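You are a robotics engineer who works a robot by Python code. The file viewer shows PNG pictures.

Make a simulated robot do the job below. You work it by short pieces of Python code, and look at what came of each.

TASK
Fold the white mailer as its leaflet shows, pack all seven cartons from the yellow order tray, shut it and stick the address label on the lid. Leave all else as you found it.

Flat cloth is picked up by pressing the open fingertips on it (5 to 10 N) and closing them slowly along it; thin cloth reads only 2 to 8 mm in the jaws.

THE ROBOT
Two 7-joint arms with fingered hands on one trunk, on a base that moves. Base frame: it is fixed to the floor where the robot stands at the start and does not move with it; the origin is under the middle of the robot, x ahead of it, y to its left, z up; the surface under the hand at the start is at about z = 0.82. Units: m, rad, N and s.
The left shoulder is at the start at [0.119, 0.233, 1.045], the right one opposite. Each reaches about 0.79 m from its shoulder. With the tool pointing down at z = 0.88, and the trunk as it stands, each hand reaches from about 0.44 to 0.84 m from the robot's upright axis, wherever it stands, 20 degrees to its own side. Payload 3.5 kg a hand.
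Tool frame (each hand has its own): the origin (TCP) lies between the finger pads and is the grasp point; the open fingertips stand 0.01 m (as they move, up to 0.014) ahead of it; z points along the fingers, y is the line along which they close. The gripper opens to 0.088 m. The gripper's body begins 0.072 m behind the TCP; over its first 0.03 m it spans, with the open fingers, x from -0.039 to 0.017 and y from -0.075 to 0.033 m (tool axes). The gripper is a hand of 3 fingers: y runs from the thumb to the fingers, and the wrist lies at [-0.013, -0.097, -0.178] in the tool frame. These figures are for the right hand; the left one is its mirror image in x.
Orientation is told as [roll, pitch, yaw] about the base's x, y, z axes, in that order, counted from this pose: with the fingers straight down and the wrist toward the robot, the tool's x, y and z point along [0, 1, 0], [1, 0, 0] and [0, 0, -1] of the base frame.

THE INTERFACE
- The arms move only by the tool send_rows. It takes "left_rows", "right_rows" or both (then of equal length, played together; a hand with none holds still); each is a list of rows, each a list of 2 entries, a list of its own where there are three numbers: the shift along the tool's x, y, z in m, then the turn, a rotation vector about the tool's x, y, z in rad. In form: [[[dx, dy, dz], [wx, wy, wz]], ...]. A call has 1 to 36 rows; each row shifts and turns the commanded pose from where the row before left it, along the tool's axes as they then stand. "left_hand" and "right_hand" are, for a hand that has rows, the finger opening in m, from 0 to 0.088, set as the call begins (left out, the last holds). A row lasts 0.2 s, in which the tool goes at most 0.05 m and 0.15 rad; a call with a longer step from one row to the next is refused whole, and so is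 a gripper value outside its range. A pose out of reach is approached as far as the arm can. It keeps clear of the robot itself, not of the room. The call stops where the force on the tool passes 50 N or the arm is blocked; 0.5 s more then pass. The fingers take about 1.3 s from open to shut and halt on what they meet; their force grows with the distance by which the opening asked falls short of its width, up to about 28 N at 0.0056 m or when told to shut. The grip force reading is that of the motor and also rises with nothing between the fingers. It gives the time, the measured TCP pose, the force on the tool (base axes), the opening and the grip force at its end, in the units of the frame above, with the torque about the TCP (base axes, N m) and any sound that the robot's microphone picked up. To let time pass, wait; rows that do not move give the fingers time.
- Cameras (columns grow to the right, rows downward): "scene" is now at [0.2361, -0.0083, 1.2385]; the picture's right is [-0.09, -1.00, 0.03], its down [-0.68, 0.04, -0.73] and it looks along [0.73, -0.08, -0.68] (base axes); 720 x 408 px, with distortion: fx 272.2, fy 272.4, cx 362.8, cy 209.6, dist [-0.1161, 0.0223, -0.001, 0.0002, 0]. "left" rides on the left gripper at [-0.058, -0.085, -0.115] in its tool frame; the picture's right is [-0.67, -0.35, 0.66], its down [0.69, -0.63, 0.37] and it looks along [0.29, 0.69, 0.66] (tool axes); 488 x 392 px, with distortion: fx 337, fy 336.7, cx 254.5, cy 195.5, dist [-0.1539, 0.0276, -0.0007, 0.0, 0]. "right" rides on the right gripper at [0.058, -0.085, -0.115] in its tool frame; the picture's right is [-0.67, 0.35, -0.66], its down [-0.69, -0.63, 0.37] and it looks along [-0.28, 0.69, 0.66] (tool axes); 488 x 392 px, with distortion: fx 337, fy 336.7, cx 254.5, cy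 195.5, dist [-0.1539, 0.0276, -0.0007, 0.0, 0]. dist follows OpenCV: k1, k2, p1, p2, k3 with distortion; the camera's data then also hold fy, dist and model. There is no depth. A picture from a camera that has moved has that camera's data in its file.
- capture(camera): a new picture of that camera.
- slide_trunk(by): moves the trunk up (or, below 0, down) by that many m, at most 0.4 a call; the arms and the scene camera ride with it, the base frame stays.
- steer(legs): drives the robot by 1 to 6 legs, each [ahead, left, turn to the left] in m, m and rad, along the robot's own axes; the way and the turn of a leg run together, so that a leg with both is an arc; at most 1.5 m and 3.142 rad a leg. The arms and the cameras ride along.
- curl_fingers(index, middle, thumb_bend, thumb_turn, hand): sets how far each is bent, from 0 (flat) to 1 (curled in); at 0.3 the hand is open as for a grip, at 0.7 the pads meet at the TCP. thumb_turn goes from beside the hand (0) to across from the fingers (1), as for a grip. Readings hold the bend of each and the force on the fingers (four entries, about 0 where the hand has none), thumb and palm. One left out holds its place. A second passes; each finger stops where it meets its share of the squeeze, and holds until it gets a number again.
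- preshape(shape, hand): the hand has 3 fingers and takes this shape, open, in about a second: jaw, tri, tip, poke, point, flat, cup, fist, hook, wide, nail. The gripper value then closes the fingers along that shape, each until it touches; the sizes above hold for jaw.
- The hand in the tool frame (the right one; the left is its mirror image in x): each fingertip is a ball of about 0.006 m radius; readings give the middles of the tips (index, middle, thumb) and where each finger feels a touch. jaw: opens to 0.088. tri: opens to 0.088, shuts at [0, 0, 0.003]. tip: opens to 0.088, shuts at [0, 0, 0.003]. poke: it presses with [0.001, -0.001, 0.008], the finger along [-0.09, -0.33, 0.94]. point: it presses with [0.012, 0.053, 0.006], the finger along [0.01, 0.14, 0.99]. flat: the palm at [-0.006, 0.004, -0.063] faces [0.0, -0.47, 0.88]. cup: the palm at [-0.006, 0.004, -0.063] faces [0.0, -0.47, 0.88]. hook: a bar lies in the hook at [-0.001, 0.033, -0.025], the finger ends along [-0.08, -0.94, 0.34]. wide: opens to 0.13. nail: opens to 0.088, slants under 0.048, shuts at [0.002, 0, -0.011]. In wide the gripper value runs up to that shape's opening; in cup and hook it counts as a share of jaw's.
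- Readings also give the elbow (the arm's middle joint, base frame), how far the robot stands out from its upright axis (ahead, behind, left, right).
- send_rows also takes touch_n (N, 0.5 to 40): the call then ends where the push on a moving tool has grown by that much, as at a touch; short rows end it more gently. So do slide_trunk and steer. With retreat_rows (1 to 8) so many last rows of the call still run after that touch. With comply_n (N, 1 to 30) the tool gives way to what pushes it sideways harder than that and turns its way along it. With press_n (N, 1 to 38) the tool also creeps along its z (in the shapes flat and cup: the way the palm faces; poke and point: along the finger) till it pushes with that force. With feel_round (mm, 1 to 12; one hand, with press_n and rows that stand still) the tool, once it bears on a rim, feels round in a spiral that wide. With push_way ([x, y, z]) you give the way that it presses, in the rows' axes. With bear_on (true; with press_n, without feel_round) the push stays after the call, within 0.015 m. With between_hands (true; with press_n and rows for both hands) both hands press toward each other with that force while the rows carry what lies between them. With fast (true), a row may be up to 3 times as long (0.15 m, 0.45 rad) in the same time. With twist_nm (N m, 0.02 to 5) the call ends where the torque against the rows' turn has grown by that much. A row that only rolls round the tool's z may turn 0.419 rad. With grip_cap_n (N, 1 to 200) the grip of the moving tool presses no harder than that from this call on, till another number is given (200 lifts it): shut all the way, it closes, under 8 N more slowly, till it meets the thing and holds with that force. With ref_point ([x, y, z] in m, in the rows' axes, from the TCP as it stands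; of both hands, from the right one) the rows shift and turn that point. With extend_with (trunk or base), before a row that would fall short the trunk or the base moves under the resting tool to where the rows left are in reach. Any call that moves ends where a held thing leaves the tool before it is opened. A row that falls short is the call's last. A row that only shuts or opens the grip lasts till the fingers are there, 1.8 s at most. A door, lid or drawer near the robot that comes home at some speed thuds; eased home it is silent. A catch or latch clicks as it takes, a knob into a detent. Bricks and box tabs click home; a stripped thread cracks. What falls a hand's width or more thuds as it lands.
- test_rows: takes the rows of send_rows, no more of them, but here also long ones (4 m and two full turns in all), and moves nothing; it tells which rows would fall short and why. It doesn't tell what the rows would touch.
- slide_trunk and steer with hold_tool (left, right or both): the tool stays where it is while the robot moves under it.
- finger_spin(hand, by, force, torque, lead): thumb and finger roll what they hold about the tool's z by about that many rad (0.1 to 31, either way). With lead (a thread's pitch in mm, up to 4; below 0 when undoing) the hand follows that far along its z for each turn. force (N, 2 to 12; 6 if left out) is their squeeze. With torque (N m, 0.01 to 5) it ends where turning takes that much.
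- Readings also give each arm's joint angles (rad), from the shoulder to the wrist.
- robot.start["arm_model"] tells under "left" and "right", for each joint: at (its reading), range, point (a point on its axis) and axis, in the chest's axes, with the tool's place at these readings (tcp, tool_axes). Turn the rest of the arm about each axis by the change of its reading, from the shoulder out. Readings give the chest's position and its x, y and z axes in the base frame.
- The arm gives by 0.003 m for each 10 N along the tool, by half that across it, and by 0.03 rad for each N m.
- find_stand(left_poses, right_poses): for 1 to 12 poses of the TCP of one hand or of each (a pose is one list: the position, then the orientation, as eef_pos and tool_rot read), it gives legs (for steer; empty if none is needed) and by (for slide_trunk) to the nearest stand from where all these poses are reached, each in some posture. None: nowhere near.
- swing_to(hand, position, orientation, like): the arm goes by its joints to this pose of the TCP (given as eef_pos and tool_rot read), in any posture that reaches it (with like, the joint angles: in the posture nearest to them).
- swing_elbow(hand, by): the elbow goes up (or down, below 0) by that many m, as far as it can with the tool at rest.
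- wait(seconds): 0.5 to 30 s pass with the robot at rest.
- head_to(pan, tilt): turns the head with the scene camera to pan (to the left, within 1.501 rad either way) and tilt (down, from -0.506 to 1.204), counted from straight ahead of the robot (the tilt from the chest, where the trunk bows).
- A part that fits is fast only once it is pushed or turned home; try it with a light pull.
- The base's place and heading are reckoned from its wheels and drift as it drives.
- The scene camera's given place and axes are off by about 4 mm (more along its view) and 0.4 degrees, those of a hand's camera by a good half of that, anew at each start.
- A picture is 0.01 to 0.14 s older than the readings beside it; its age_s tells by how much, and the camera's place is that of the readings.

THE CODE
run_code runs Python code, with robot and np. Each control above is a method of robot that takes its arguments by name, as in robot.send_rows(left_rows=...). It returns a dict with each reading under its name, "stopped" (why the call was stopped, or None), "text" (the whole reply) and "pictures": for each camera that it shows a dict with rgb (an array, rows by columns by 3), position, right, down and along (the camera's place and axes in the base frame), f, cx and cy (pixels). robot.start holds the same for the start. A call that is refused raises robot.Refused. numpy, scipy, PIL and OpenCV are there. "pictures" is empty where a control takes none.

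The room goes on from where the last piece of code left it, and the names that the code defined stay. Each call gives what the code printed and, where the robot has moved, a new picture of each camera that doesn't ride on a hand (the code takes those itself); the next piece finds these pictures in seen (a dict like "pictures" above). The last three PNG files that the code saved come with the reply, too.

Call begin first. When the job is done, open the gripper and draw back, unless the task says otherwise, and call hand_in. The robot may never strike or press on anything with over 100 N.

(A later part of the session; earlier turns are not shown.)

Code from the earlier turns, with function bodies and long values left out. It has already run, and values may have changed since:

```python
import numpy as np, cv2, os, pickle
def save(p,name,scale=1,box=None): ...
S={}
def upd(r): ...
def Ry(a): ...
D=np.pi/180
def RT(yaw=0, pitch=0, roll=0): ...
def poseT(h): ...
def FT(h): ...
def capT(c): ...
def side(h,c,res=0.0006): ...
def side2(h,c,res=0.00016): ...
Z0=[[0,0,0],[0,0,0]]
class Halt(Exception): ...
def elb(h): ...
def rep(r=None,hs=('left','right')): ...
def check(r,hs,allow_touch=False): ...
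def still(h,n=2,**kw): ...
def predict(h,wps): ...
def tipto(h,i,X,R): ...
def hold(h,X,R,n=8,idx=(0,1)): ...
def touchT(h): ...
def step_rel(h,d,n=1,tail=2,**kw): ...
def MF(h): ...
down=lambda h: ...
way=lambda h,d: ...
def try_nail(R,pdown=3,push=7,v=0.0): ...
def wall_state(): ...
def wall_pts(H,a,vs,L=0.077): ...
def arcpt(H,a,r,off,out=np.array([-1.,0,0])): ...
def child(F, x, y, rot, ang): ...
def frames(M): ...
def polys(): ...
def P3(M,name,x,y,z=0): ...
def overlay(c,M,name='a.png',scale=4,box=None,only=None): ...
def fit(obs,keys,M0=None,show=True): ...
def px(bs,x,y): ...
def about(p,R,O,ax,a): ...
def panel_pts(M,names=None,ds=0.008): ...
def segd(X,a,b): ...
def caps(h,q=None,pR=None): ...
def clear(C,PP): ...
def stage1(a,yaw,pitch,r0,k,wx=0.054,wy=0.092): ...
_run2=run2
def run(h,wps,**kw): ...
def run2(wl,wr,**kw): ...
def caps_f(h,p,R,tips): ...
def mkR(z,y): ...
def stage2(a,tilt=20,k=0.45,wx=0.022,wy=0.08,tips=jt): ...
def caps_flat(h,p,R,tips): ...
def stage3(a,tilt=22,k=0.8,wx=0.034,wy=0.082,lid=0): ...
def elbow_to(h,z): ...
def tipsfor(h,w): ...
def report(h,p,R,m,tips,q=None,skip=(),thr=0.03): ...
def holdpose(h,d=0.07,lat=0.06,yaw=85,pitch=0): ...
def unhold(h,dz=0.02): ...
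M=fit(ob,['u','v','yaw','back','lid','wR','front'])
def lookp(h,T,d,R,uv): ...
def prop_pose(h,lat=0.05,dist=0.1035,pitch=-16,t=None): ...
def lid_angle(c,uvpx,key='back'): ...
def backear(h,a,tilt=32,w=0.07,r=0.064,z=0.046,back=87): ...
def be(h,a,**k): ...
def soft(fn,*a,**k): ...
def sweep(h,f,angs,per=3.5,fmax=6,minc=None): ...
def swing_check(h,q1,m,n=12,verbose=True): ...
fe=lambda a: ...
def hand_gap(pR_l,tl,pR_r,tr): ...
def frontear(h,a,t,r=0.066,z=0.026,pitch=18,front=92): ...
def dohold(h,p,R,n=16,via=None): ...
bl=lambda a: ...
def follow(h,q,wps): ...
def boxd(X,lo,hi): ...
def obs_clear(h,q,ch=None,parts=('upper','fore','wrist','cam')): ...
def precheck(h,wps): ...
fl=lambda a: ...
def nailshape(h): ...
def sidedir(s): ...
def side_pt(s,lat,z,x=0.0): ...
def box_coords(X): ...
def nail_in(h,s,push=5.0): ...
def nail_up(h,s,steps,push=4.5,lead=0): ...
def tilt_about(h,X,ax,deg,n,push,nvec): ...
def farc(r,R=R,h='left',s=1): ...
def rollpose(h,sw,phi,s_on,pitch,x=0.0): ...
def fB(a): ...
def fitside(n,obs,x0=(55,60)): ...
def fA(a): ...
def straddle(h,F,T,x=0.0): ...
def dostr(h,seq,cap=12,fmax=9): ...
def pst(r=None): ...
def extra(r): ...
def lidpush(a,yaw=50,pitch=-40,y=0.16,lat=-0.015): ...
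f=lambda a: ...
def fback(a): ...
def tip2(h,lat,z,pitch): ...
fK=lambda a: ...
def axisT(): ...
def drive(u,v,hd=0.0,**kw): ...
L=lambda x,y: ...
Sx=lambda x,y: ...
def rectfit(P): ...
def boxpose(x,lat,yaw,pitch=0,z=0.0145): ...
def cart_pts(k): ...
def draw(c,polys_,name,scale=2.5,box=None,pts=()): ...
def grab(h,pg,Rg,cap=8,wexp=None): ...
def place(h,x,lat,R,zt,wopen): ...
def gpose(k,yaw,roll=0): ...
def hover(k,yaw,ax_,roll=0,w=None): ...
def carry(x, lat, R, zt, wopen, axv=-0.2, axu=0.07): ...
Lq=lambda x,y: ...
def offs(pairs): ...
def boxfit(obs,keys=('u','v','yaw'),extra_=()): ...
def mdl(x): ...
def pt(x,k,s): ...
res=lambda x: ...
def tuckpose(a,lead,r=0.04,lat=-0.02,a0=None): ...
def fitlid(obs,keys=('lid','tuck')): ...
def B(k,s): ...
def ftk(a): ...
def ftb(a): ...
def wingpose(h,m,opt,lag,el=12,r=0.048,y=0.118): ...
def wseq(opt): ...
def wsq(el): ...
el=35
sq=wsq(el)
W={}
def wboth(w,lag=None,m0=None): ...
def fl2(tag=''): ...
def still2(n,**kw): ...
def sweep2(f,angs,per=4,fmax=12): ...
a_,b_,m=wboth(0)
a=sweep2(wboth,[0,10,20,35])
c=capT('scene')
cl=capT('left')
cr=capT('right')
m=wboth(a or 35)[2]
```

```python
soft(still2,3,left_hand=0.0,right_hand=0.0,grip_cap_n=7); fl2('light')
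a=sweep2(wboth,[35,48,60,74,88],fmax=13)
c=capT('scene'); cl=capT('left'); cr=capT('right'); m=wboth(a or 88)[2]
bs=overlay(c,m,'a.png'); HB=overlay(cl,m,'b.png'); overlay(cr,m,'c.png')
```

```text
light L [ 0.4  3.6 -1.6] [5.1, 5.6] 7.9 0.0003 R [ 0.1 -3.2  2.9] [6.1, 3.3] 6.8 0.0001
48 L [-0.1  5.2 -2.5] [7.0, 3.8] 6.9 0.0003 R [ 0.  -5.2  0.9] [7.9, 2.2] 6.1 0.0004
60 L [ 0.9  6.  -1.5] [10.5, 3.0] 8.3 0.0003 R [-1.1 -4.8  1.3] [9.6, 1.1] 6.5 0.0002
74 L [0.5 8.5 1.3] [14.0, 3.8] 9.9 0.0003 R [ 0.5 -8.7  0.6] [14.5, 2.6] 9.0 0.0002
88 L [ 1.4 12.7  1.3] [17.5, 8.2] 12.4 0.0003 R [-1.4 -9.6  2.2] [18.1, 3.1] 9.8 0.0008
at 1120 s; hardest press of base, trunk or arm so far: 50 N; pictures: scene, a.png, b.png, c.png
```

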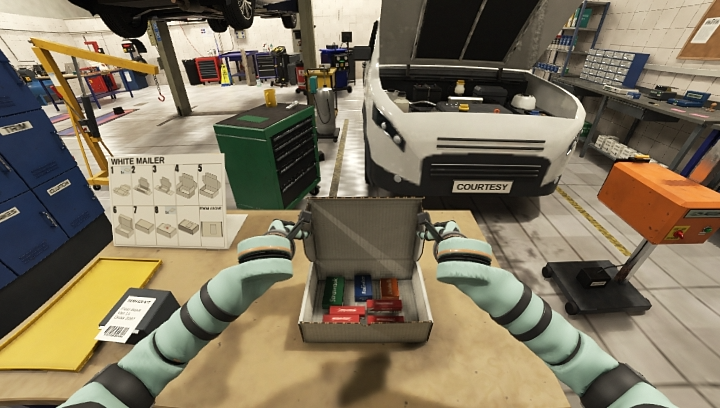

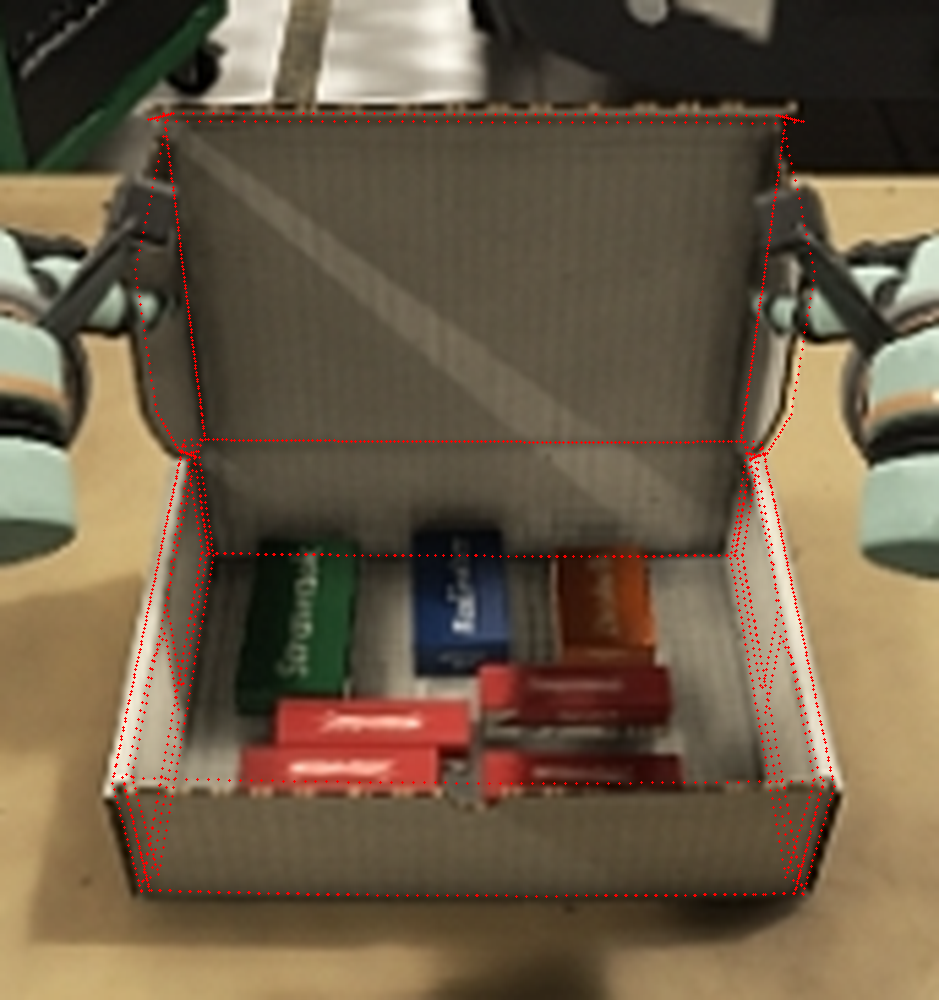

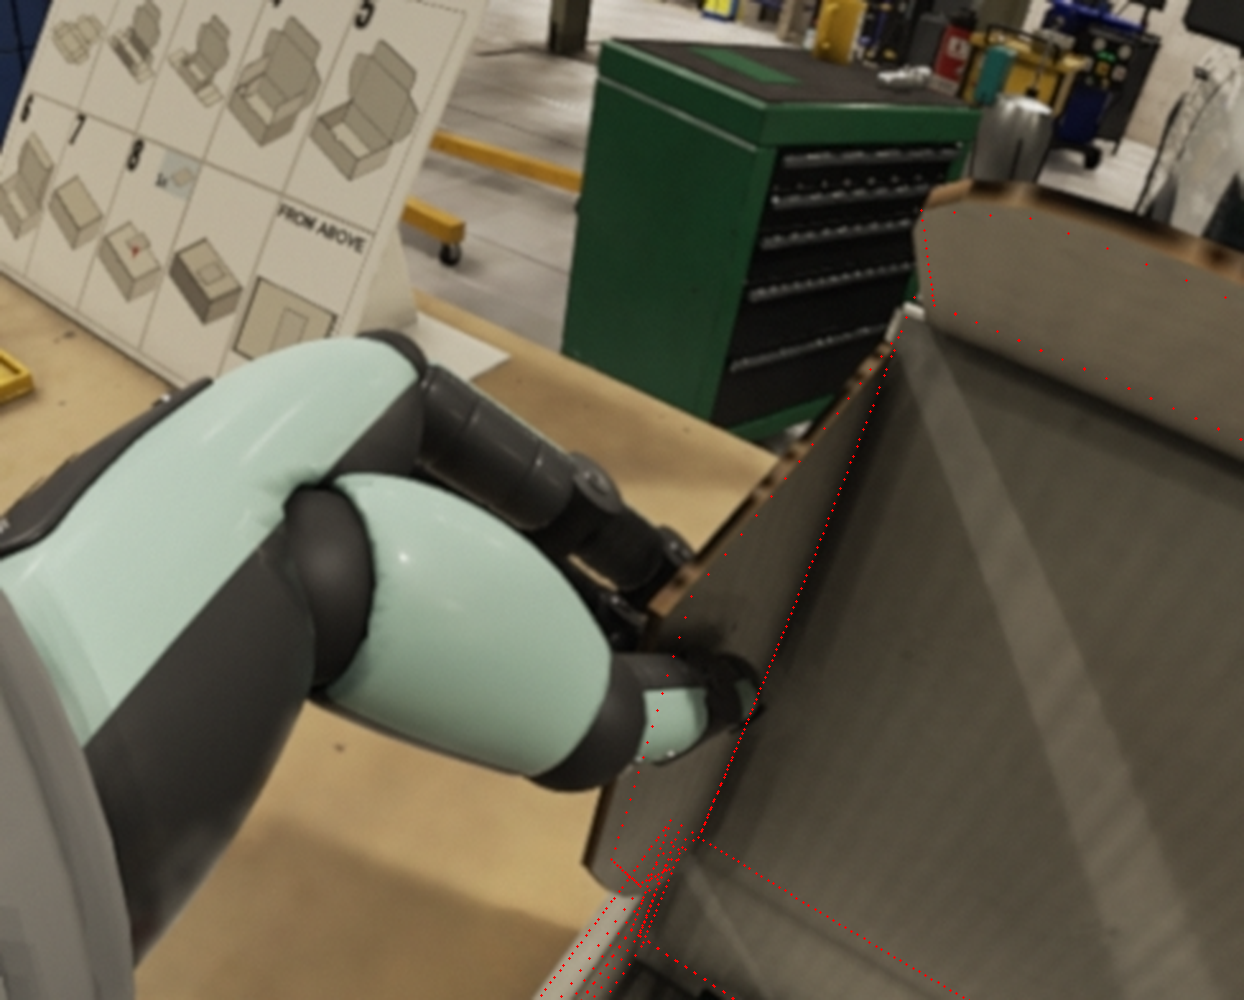

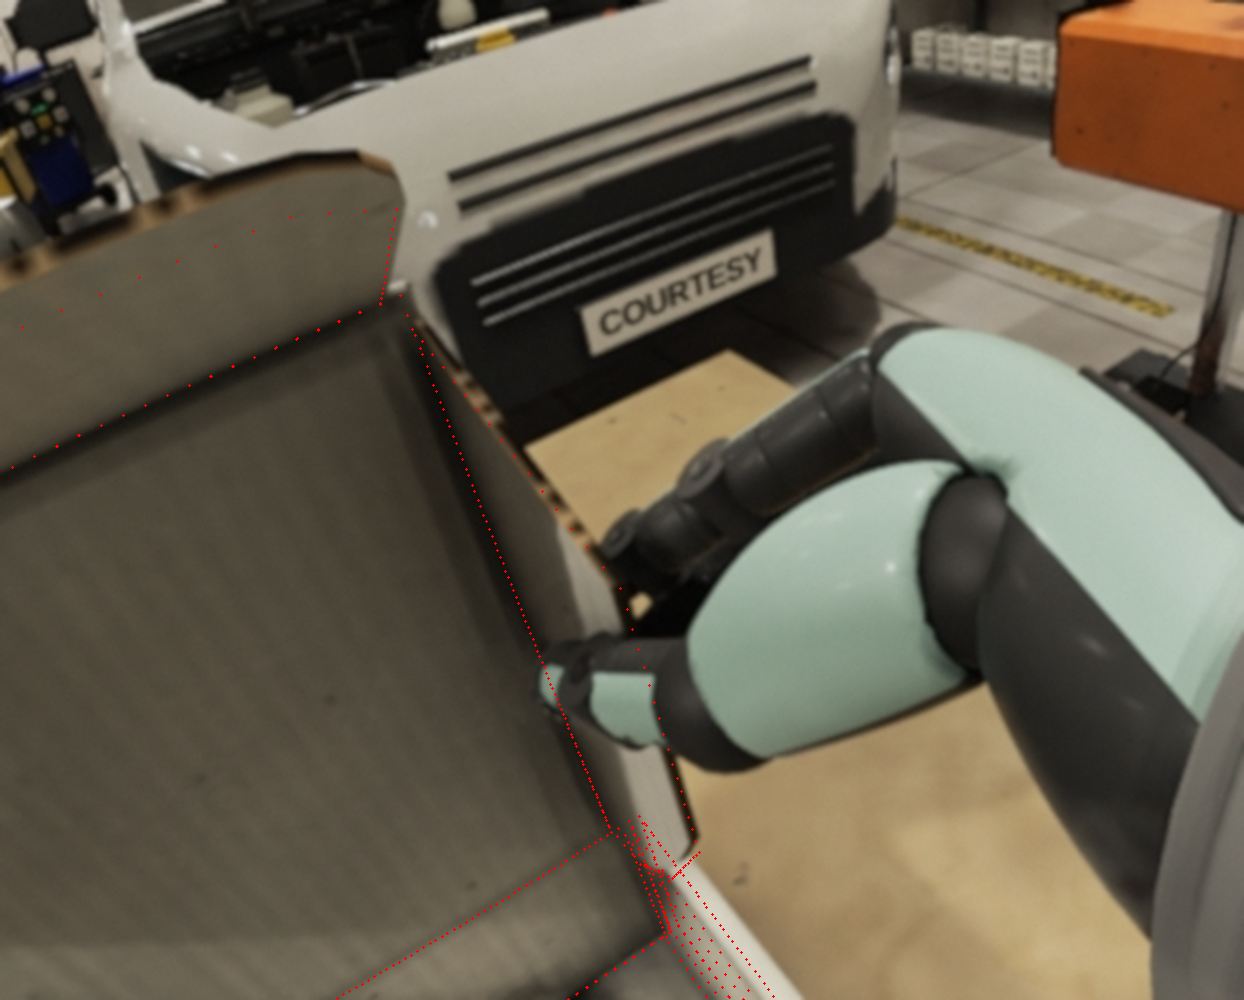

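```python
M['tuck']=59
def lidboth(phi,el_end=10,w=91.5,lag=38,dl=0.0):
    m=dict(M,wL=w,wR=w,lid=M['lid']+phi); e=35+(el_end-35)*phi/48
    out=[]
    for hh,s in(('left',1),('right',-1)):
        p,R=wingpose(hh,m,'a',lag,e); out.append((p,R))
    return out[0],out[1],m
for ee in (0,10,20):
  for i,hh in enumerate(('left','right')):
    P=[lidboth(a,ee) for a in (0,16,32,48)]; wps=[x[i] for x in P]
    for k in (2,3,4):
        pr=predict(hh,wps[:k]); print(ee,hh,k,pr['q'],pr['margin'],pr['err'],pr['elb'],obs_clear(hh,pr['q']),report(hh,*wps[k-1],P[k-1][2],tipsfor(hh,0.002),pr['q'],thr=0.025,skip=('wL','wR')))
```

```text
0 left 2 [ 0.62  0.56 -0.61  2.05  0.24 -1.55  2.76] 0.24 0.0 [0.36 0.25 0.96] (0.079, 'upper', 'table') {}
0 left 3 [ 0.47  0.58 -0.69  2.06 -0.14 -1.31  2.96] 0.05 0.0 [0.32 0.26 0.94] (0.083, 'upper', 'table') {}
0 left 4 [ 0.21  0.36 -0.55  1.94 -0.7  -0.87  2.99] 0.01 0.0047 [0.24 0.22 0.89] (0.046, 'fore', 'table') {}
0 right 2 [ 0.62  0.61 -0.62  2.06  0.26 -1.55  2.79] 0.21 0.0 [ 0.34 -0.49  0.97] (0.096, 'upper', 'table') {}
0 right 3 [ 0.47  0.62 -0.7   2.07 -0.13 -1.32  2.99] 0.01 0.0 [ 0.29 -0.5   0.95] (0.099, 'fore', 'table') {}
0 right 4 [ 0.2   0.37 -0.54  1.95 -0.69 -0.86  2.99] 0.01 0.0044 [ 0.21 -0.44  0.89] (0.048, 'fore', 'table') {}
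10 left 2 [ 0.64  0.55 -0.6   2.04  0.32 -1.62  2.72] 0.28 0.0 [0.37 0.25 0.96] (0.08, 'upper', 'table') {}
10 left 3 [ 0.51  0.58 -0.67  2.09  0.03 -1.44  2.86] 0.14 0.0 [0.33 0.26 0.95] (0.08, 'upper', 'table') {}
10 left 4 [ 0.36  0.55 -0.7   2.03 -0.32 -1.21  2.99] 0.01 0.0013 [0.29 0.26 0.92] (0.072, 'fore', 'table') {}
10 right 2 [ 0.65  0.6  -0.61  2.06  0.34 -1.62  2.76] 0.24 0.0 [ 0.34 -0.49  0.97] (0.096, 'upper', 'table') {}
10 right 3 [ 0.51  0.62 -0.68  2.1   0.05 -1.44  2.89] 0.11 0.0 [ 0.3  -0.5   0.95] (0.1, 'upper', 'table') {}
10 right 4 [ 0.35  0.56 -0.69  2.05 -0.32 -1.2   2.99] 0.01 0.0019 [ 0.26 -0.49  0.93] (0.079, 'fore', 'table') {}
20 left 2 [ 0.67  0.54 -0.58  2.04  0.39 -1.69  2.7 ] 0.31 0.0 [0.37 0.24 0.97] (0.081, 'upper', 'table') {}
20 left 3 [ 0.55  0.57 -0.65  2.1   0.2  -1.57  2.78] 0.22 0.0 [0.34 0.26 0.95] (0.078, 'upper', 'table') {}
20 left 4 [ 0.45  0.59 -0.72  2.09 -0.03 -1.43  2.89] 0.11 0.0 [0.31 0.27 0.94] (0.086, 'upper', 'table') {}
20 right 2 [ 0.67  0.59 -0.6   2.06  0.41 -1.69  2.73] 0.27 0.0 [ 0.35 -0.49  0.98] (0.096, 'upper', 'table') {}
20 right 3 [ 0.55  0.62 -0.66  2.12  0.22 -1.58  2.82] 0.18 0.0 [ 0.32 -0.5   0.96] (0.098, 'upper', 'table') {}
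20 right 4 [ 0.45  0.63 -0.73  2.1  -0.02 -1.43  2.93] 0.07 0.0 [ 0.29 -0.5   0.95] (0.099, 'fore', 'table') {}
at 1120 s; hardest press of base, trunk or arm so far: 50 N; pictures: none, as the robot has not moved
```

```python
M['v']-=0.0012
f2=lambda a:lidboth(a,24,92)
a_,b_,m=f2(0); soft(run2,[a_],[b_],step=0.003,quiet=True); fl2('sq')
save(capT('left'),'l0.png',3,(200,200,360,392))
a=sweep2(f2,[0,8,16,24],per=2,fmax=17)
c=capT('scene'); cl=capT('left'); cr=capT('right'); m=f2(a or 24)[2]
bs=overlay(c,m,'a.png'); save(cl,'b.png',2); save(cr,'c.png',2)
```

```text
sq L [-1.4 13.7  4.1] [18.8, 9.9] 13.7 0.0003 R [ -1.2 -13.    1.3] [20.9, 4.2] 12.1 0.0008
8 L [ 0.4 13.4  6.5] [19.2, 7.8] 13.7 0.0003 R [-2.7 -8.3  2.7] [16.0, 2.5] 10.2 0.0001
16 L [ 0.9 10.8  6.7] [15.6, 7.5] 12.5 0.0003 R [-2.5 -8.1  3.6] [16.7, 2.7] 11.5 0.0008
24 L [-0.1  9.7  8.3] [11.5, 11.7] 13.8 0.0003 R [-1.2 -6.3  1.3] [13.8, 2.4] 11.7 0.0002
at 1125 s; hardest press of base, trunk or arm so far: 50 N; pictures: scene, a.png, b.png, c.png
```

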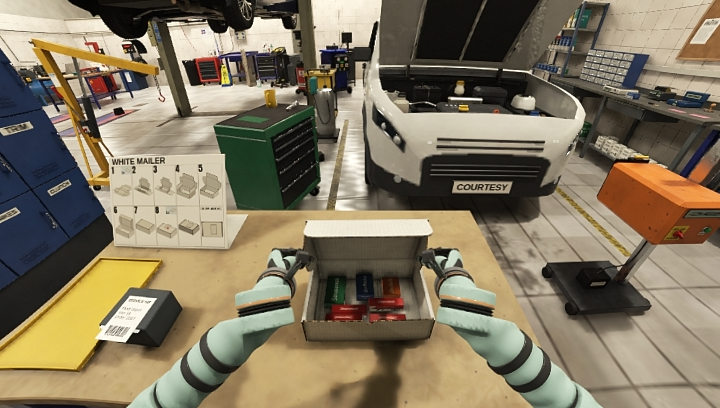

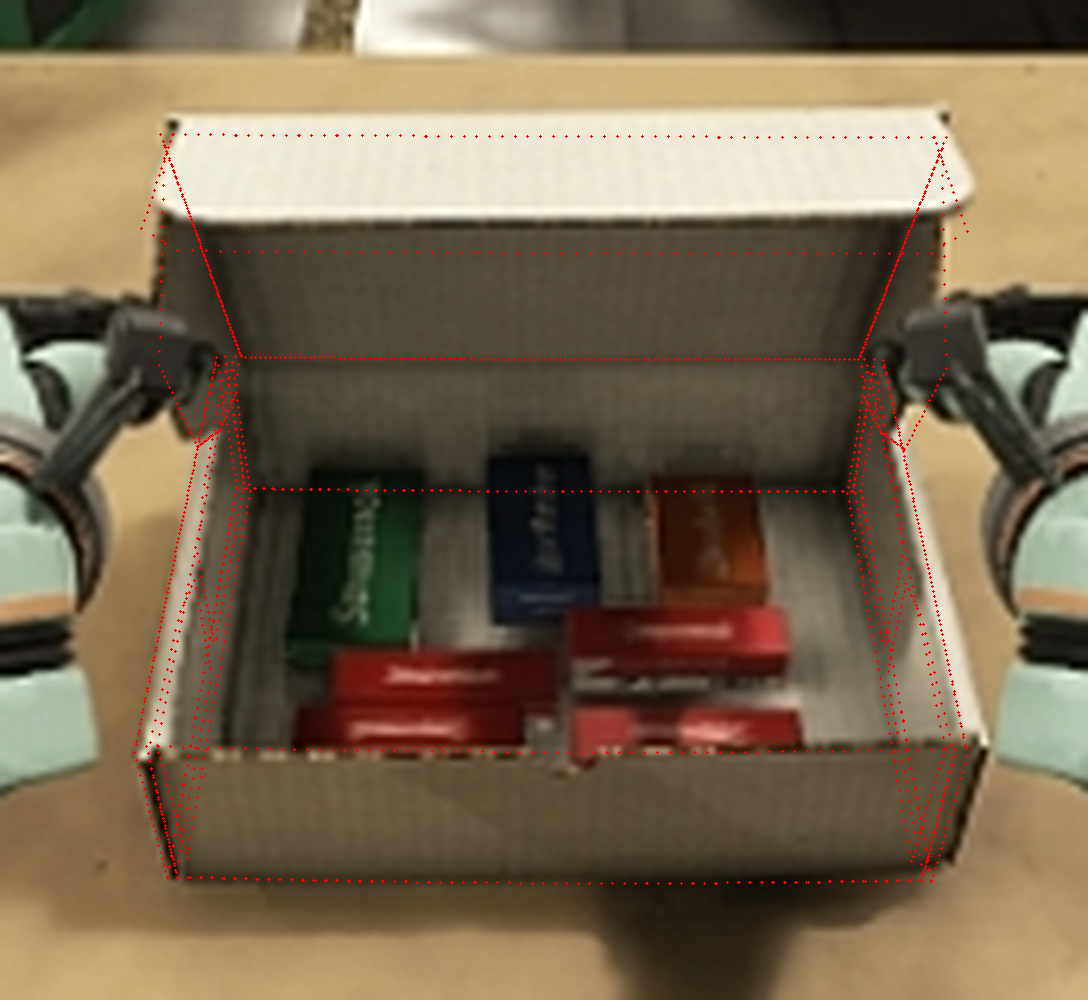

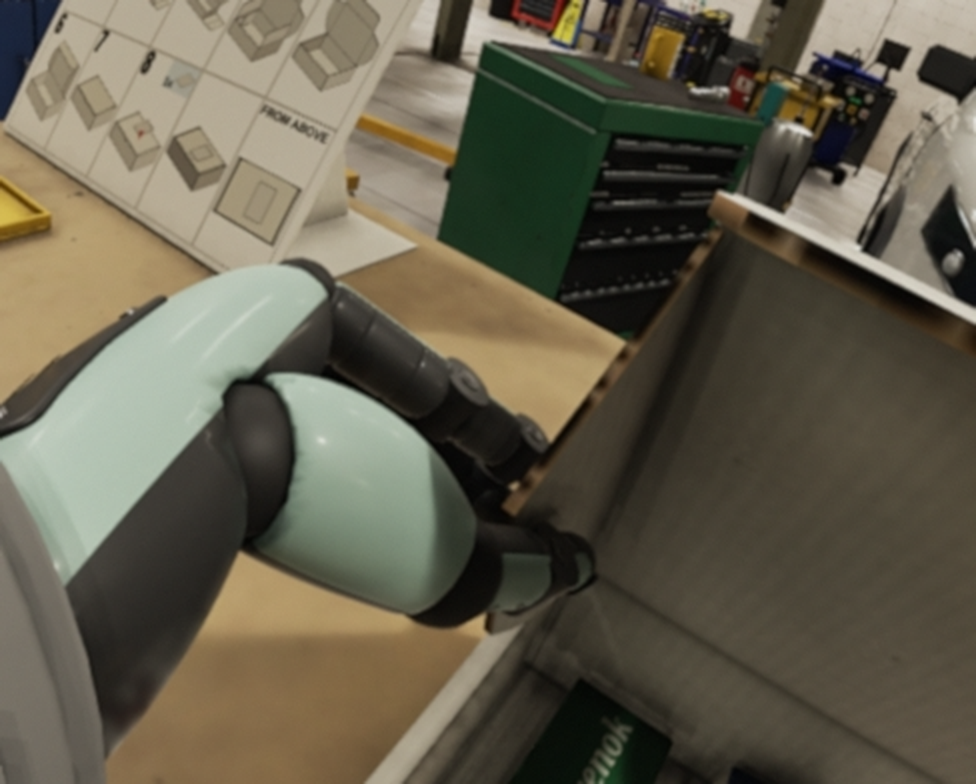

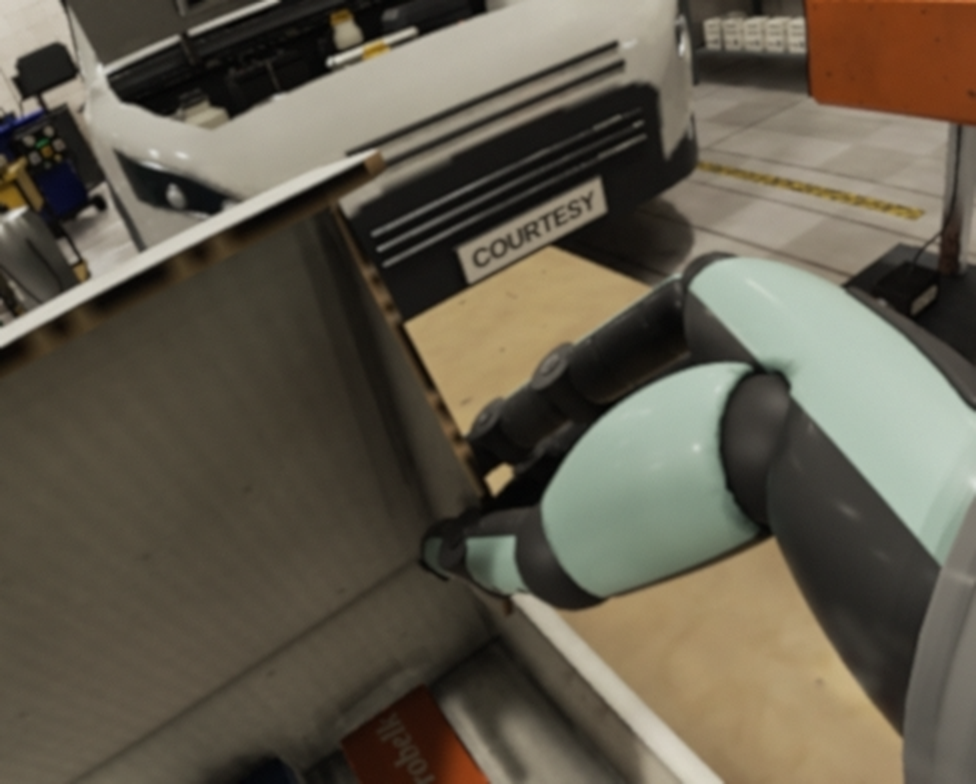

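```python
def lidboth(phi,wl=92,wr=92,lagl=38,lagr=38,el_end=24):
    m=dict(M,wL=wl,wR=wr,lid=M['lid']+phi); e=35+(el_end-35)*phi/48
    return wingpose('left',m,'a',lagl,e),wingpose('right',m,'a',lagr,e),m
a_,b_,m=lidboth(19); soft(run2,[a_],[b_],step=0.003,quiet=True); fl2('back')
a_,b_,m=lidboth(19,101,91,44,39); soft(run2,[a_],[b_],step=0.002,quiet=True); fl2('in')
c=capT('scene'); cl=capT('left'); cr=capT('right')
save(c,'a.png',7,(285,205,450,350)); save(cl,'b.png',5,(200,220,340,392)); save(cr,'c.png',5,(190,220,330,392))
```

```text
back L [-2.2  7.8  6.9] [10.3, 10.4] 12.6 0.0003 R [-1.3 -5.3  0.8] [12.3, 2.8] 10.3 0.0001
in L [-2.6 10.8  5.5] [14.9, 10.9] 14.4 0.0003 R [-1.2 -7.8  2.8] [17.4, 2.4] 11.0 0.0001
at 1128 s; hardest press of base, trunk or arm so far: 50 N; pictures: scene, a.png, b.png, c.png
```

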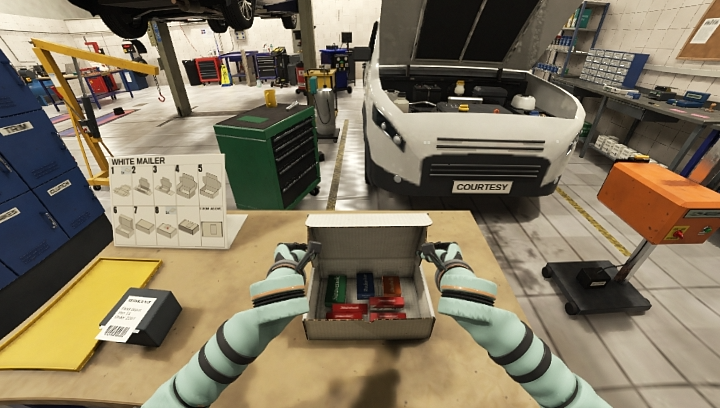

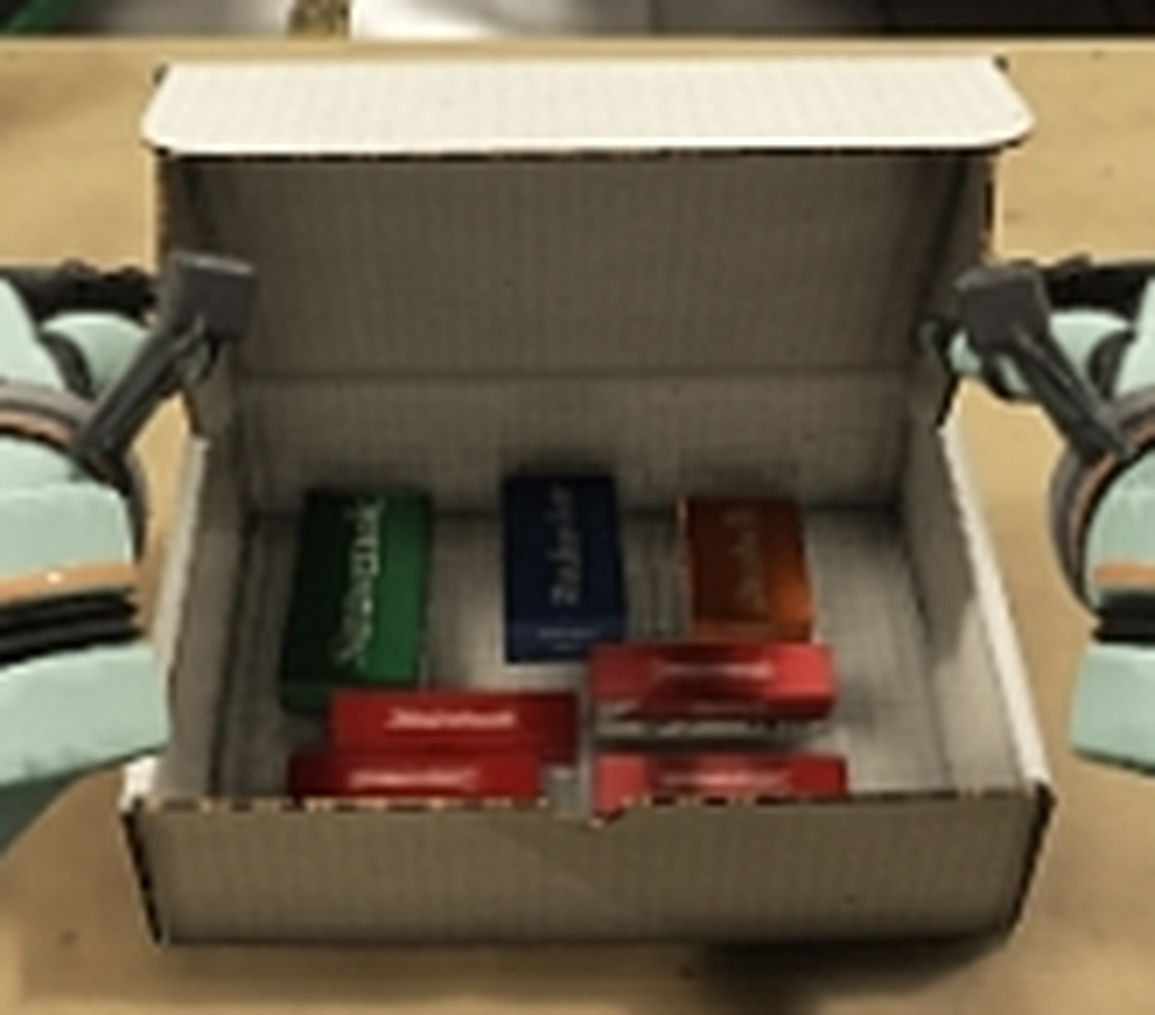

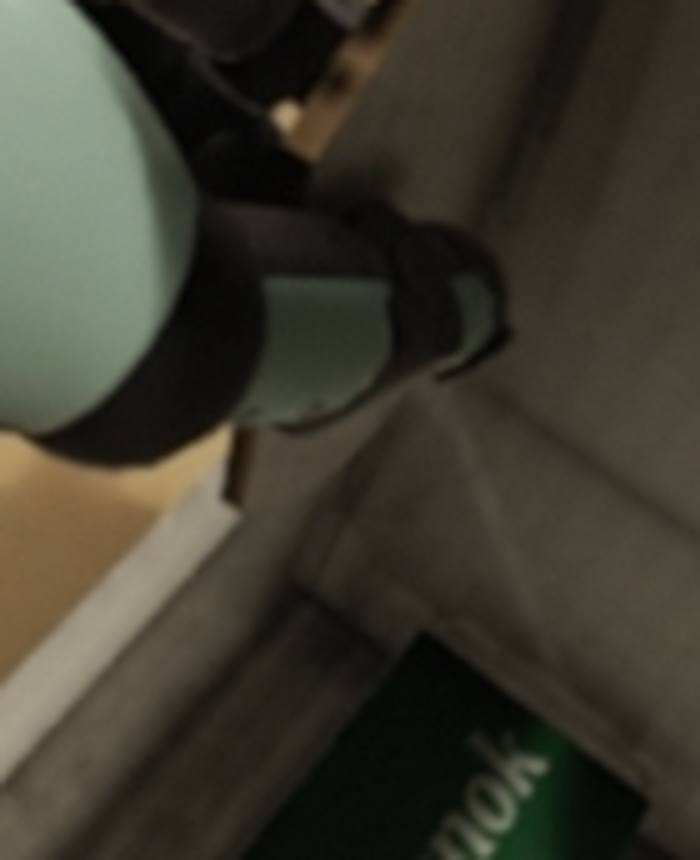

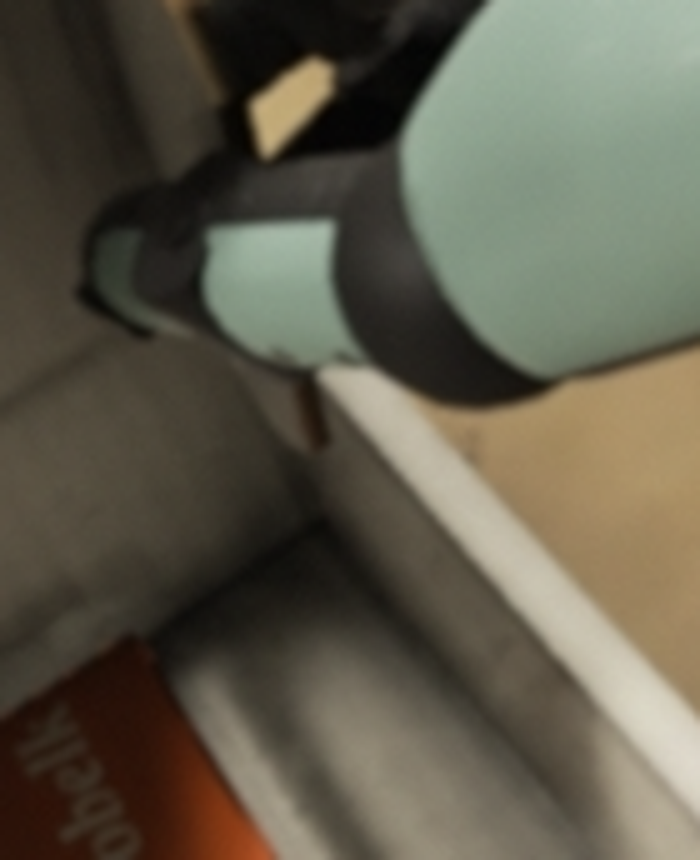

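```python
f2=lambda a:lidboth(a,np.interp(a,[19,34,50],[101,100,97]),np.interp(a,[19,34,50],[91,90,88]),np.interp(a,[19,34,50],[44,45,43]),np.interp(a,[19,50],[39,36]))
a=sweep2(f2,[19,25,31,37],per=2,fmax=17)
c=capT('scene'); cl=capT('left'); cr=capT('right')
save(c,'a.png',7,(285,205,450,350)); save(cl,'b.png',2); save(cr,'c.png',2); print(S['left_joint angles'],S['right_joint angles'])
```

```text
25 L [-0.1 10.2  6.1] [13.5, 10.5] 14.2 0.0003 R [-2.3 -7.5  2.2] [16.4, 2.0] 11.4 0.0001
31 L [2.9 9.  2.8] [14.5, 8.6] 14.1 0.0003 R [-1.1 -7.1  2.8] [15.5, 2.2] 11.2 0.0001
37 L [0.5 7.5 3.3] [11.6, 9.3] 14.4 0.0003 R [-2.8 -6.7  4.7] [13.2, 1.7] 10.8 0.0001
[0.443, 0.384, -0.541, 2.107, 0.105, -1.566, 2.583] [0.431, 0.475, -0.517, 2.135, 0.178, -1.515, 2.574]
at 1130 s; hardest press of base, trunk or arm so far: 50 N; pictures: scene, a.png, b.png, c.png
```

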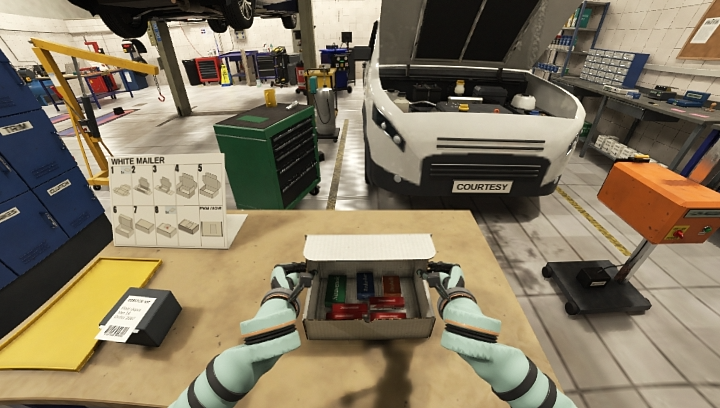

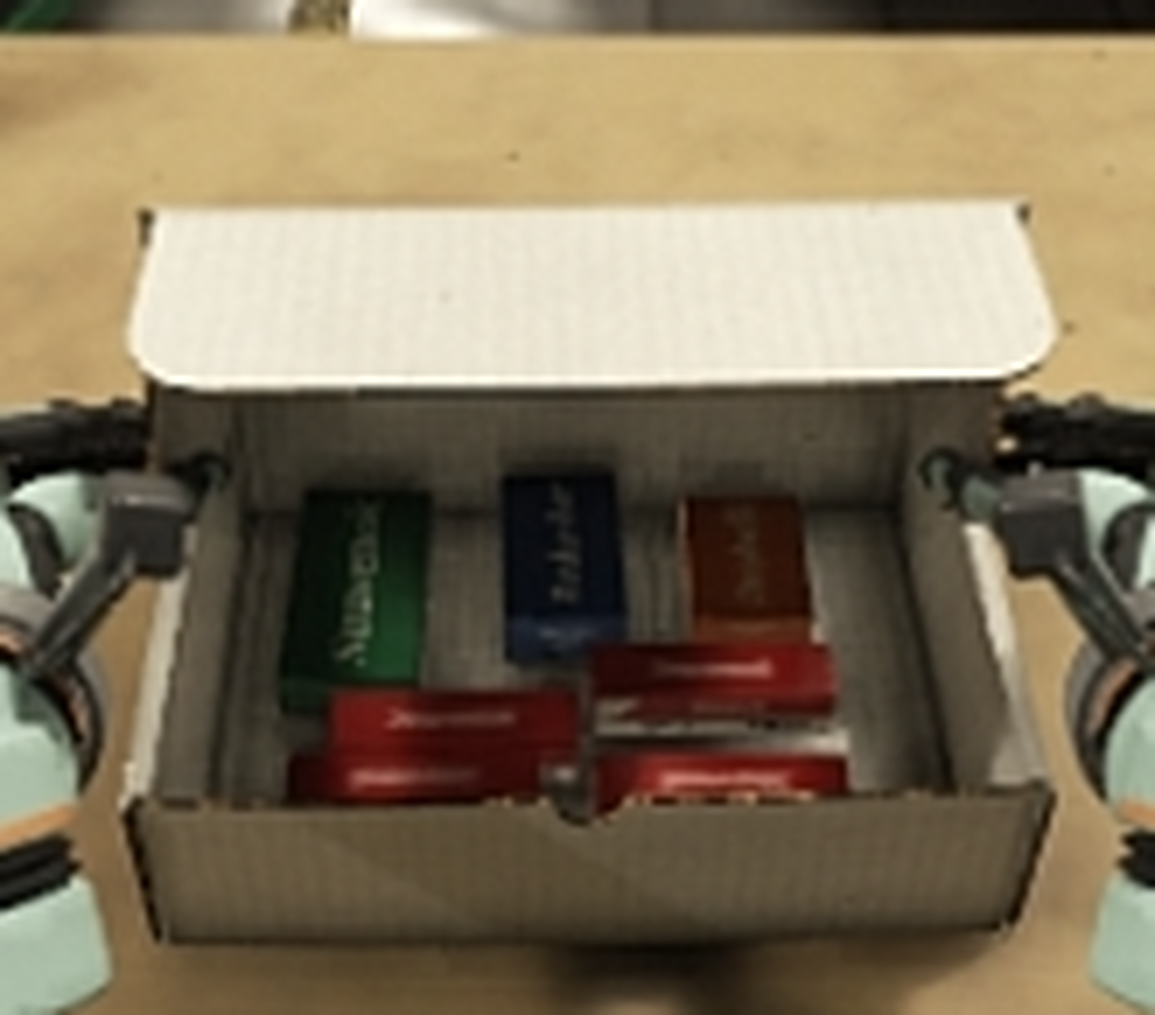

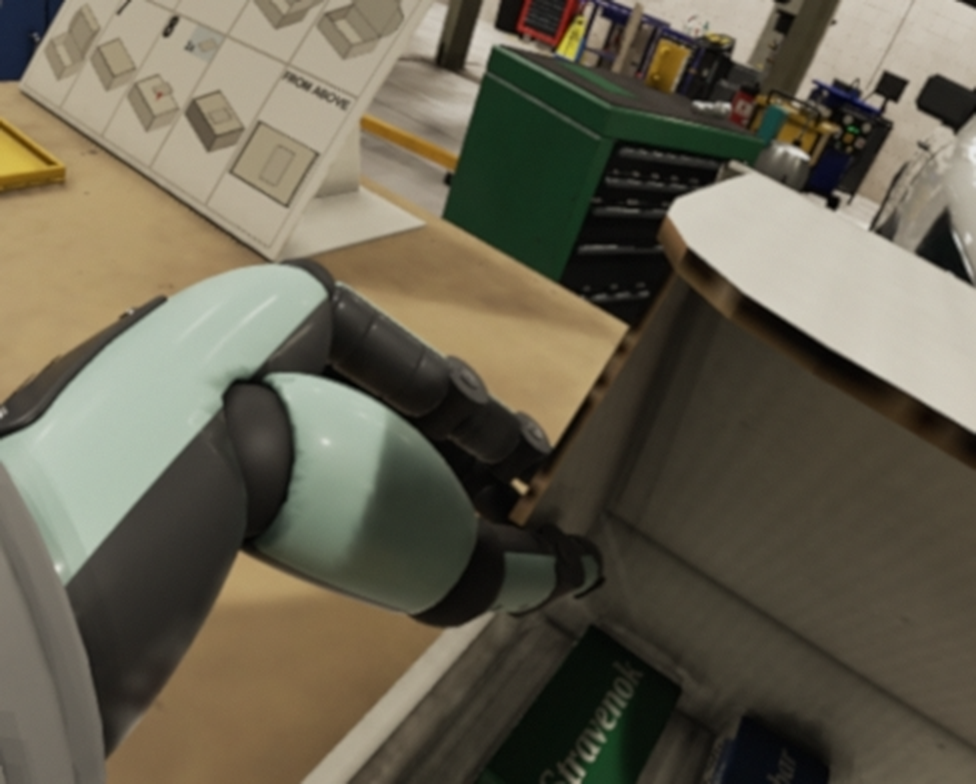

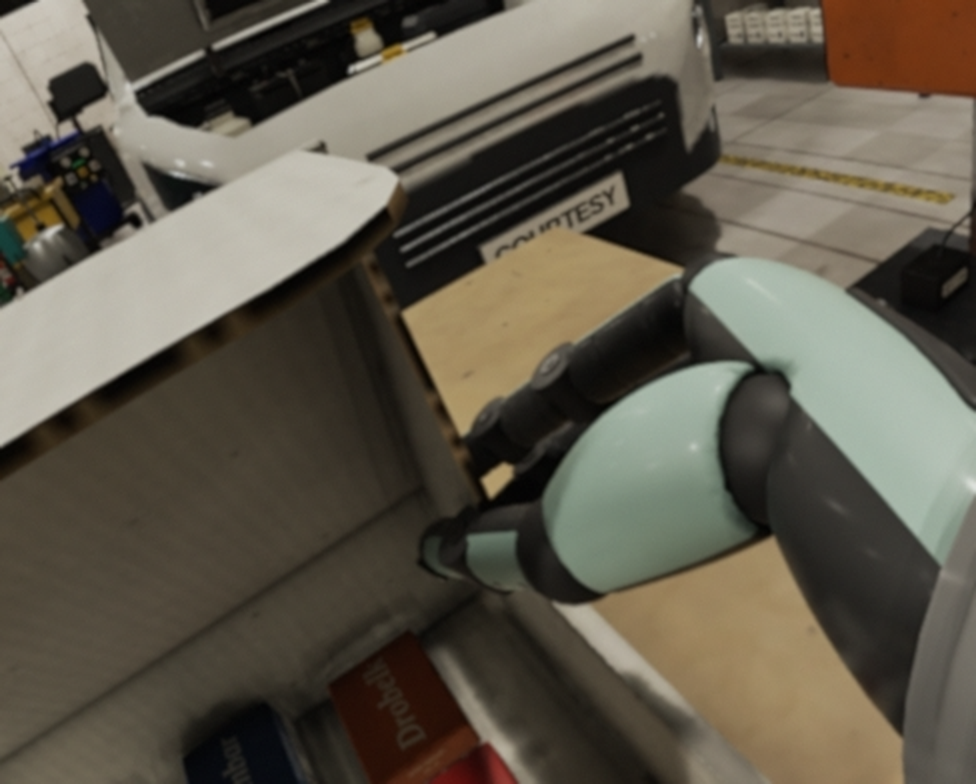

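```python
for a in (46,56):
    P=f2(a)
    for i,hh in enumerate(('left','right')):
        pr=predict(hh,[P[i]]); print(a,hh,pr['q'],pr['margin'],obs_clear(hh,pr['q']),report(hh,*P[i],dict(P[2],lid=P[2]['lid']-4),tipsfor(hh,0.002),pr['q'],thr=0.025,skip=('wL','wR')))
a=sweep2(f2,[37,44,50,56],per=2,fmax=16)
c=capT('scene'); cl=capT('left'); cr=capT('right')
bs=overlay(c,f2(a or 56)[2],'a.png'); save(cl,'b.png',2); save(cr,'c.png',2); print(S['left_joint angles'],S['right_joint angles'])
```

```text
46 left [ 0.4   0.42 -0.58  2.09  0.02 -1.46  2.63] 0.37 (0.078, 'upper', 'table') {}
46 right [ 0.38  0.5  -0.56  2.12  0.06 -1.4   2.62] 0.38 (0.097, 'fore', 'table') {}
56 left [ 0.34  0.44 -0.62  2.06 -0.1  -1.36  2.7 ] 0.31 (0.076, 'fore', 'table') {'mid': (0.016, 'pL')}
56 right [ 0.32  0.51 -0.59  2.09 -0.06 -1.29  2.68] 0.32 (0.087, 'fore', 'table') {'mid': (0.016, 'pR')}
44 L [-1.   6.4  2.7] [10.5, 9.0] 14.6 0.0003 R [-2.3 -3.6  3.9] [11.9, 1.1] 10.0 0.0001
50 L [-1.1  4.1  2.7] [10.2, 9.0] 15.6 0.0009 R [-1.4 -3.4  2.6] [10.6, 0.5] 8.0 0.0001
56 L [-0.8  2.8  1.4] [7.1, 4.8] 10.5 0.0 R [-0.  -2.6  0.6] [9.9, 0.8] 7.8 0.0001
[0.309, 0.398, -0.576, 2.075, -0.099, -1.325, 2.615] [0.288, 0.457, -0.548, 2.098, -0.073, -1.272, 2.599]
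at 1133 s; hardest press of base, trunk or arm so far: 50 N; pictures: scene, a.png, b.png, c.png
```

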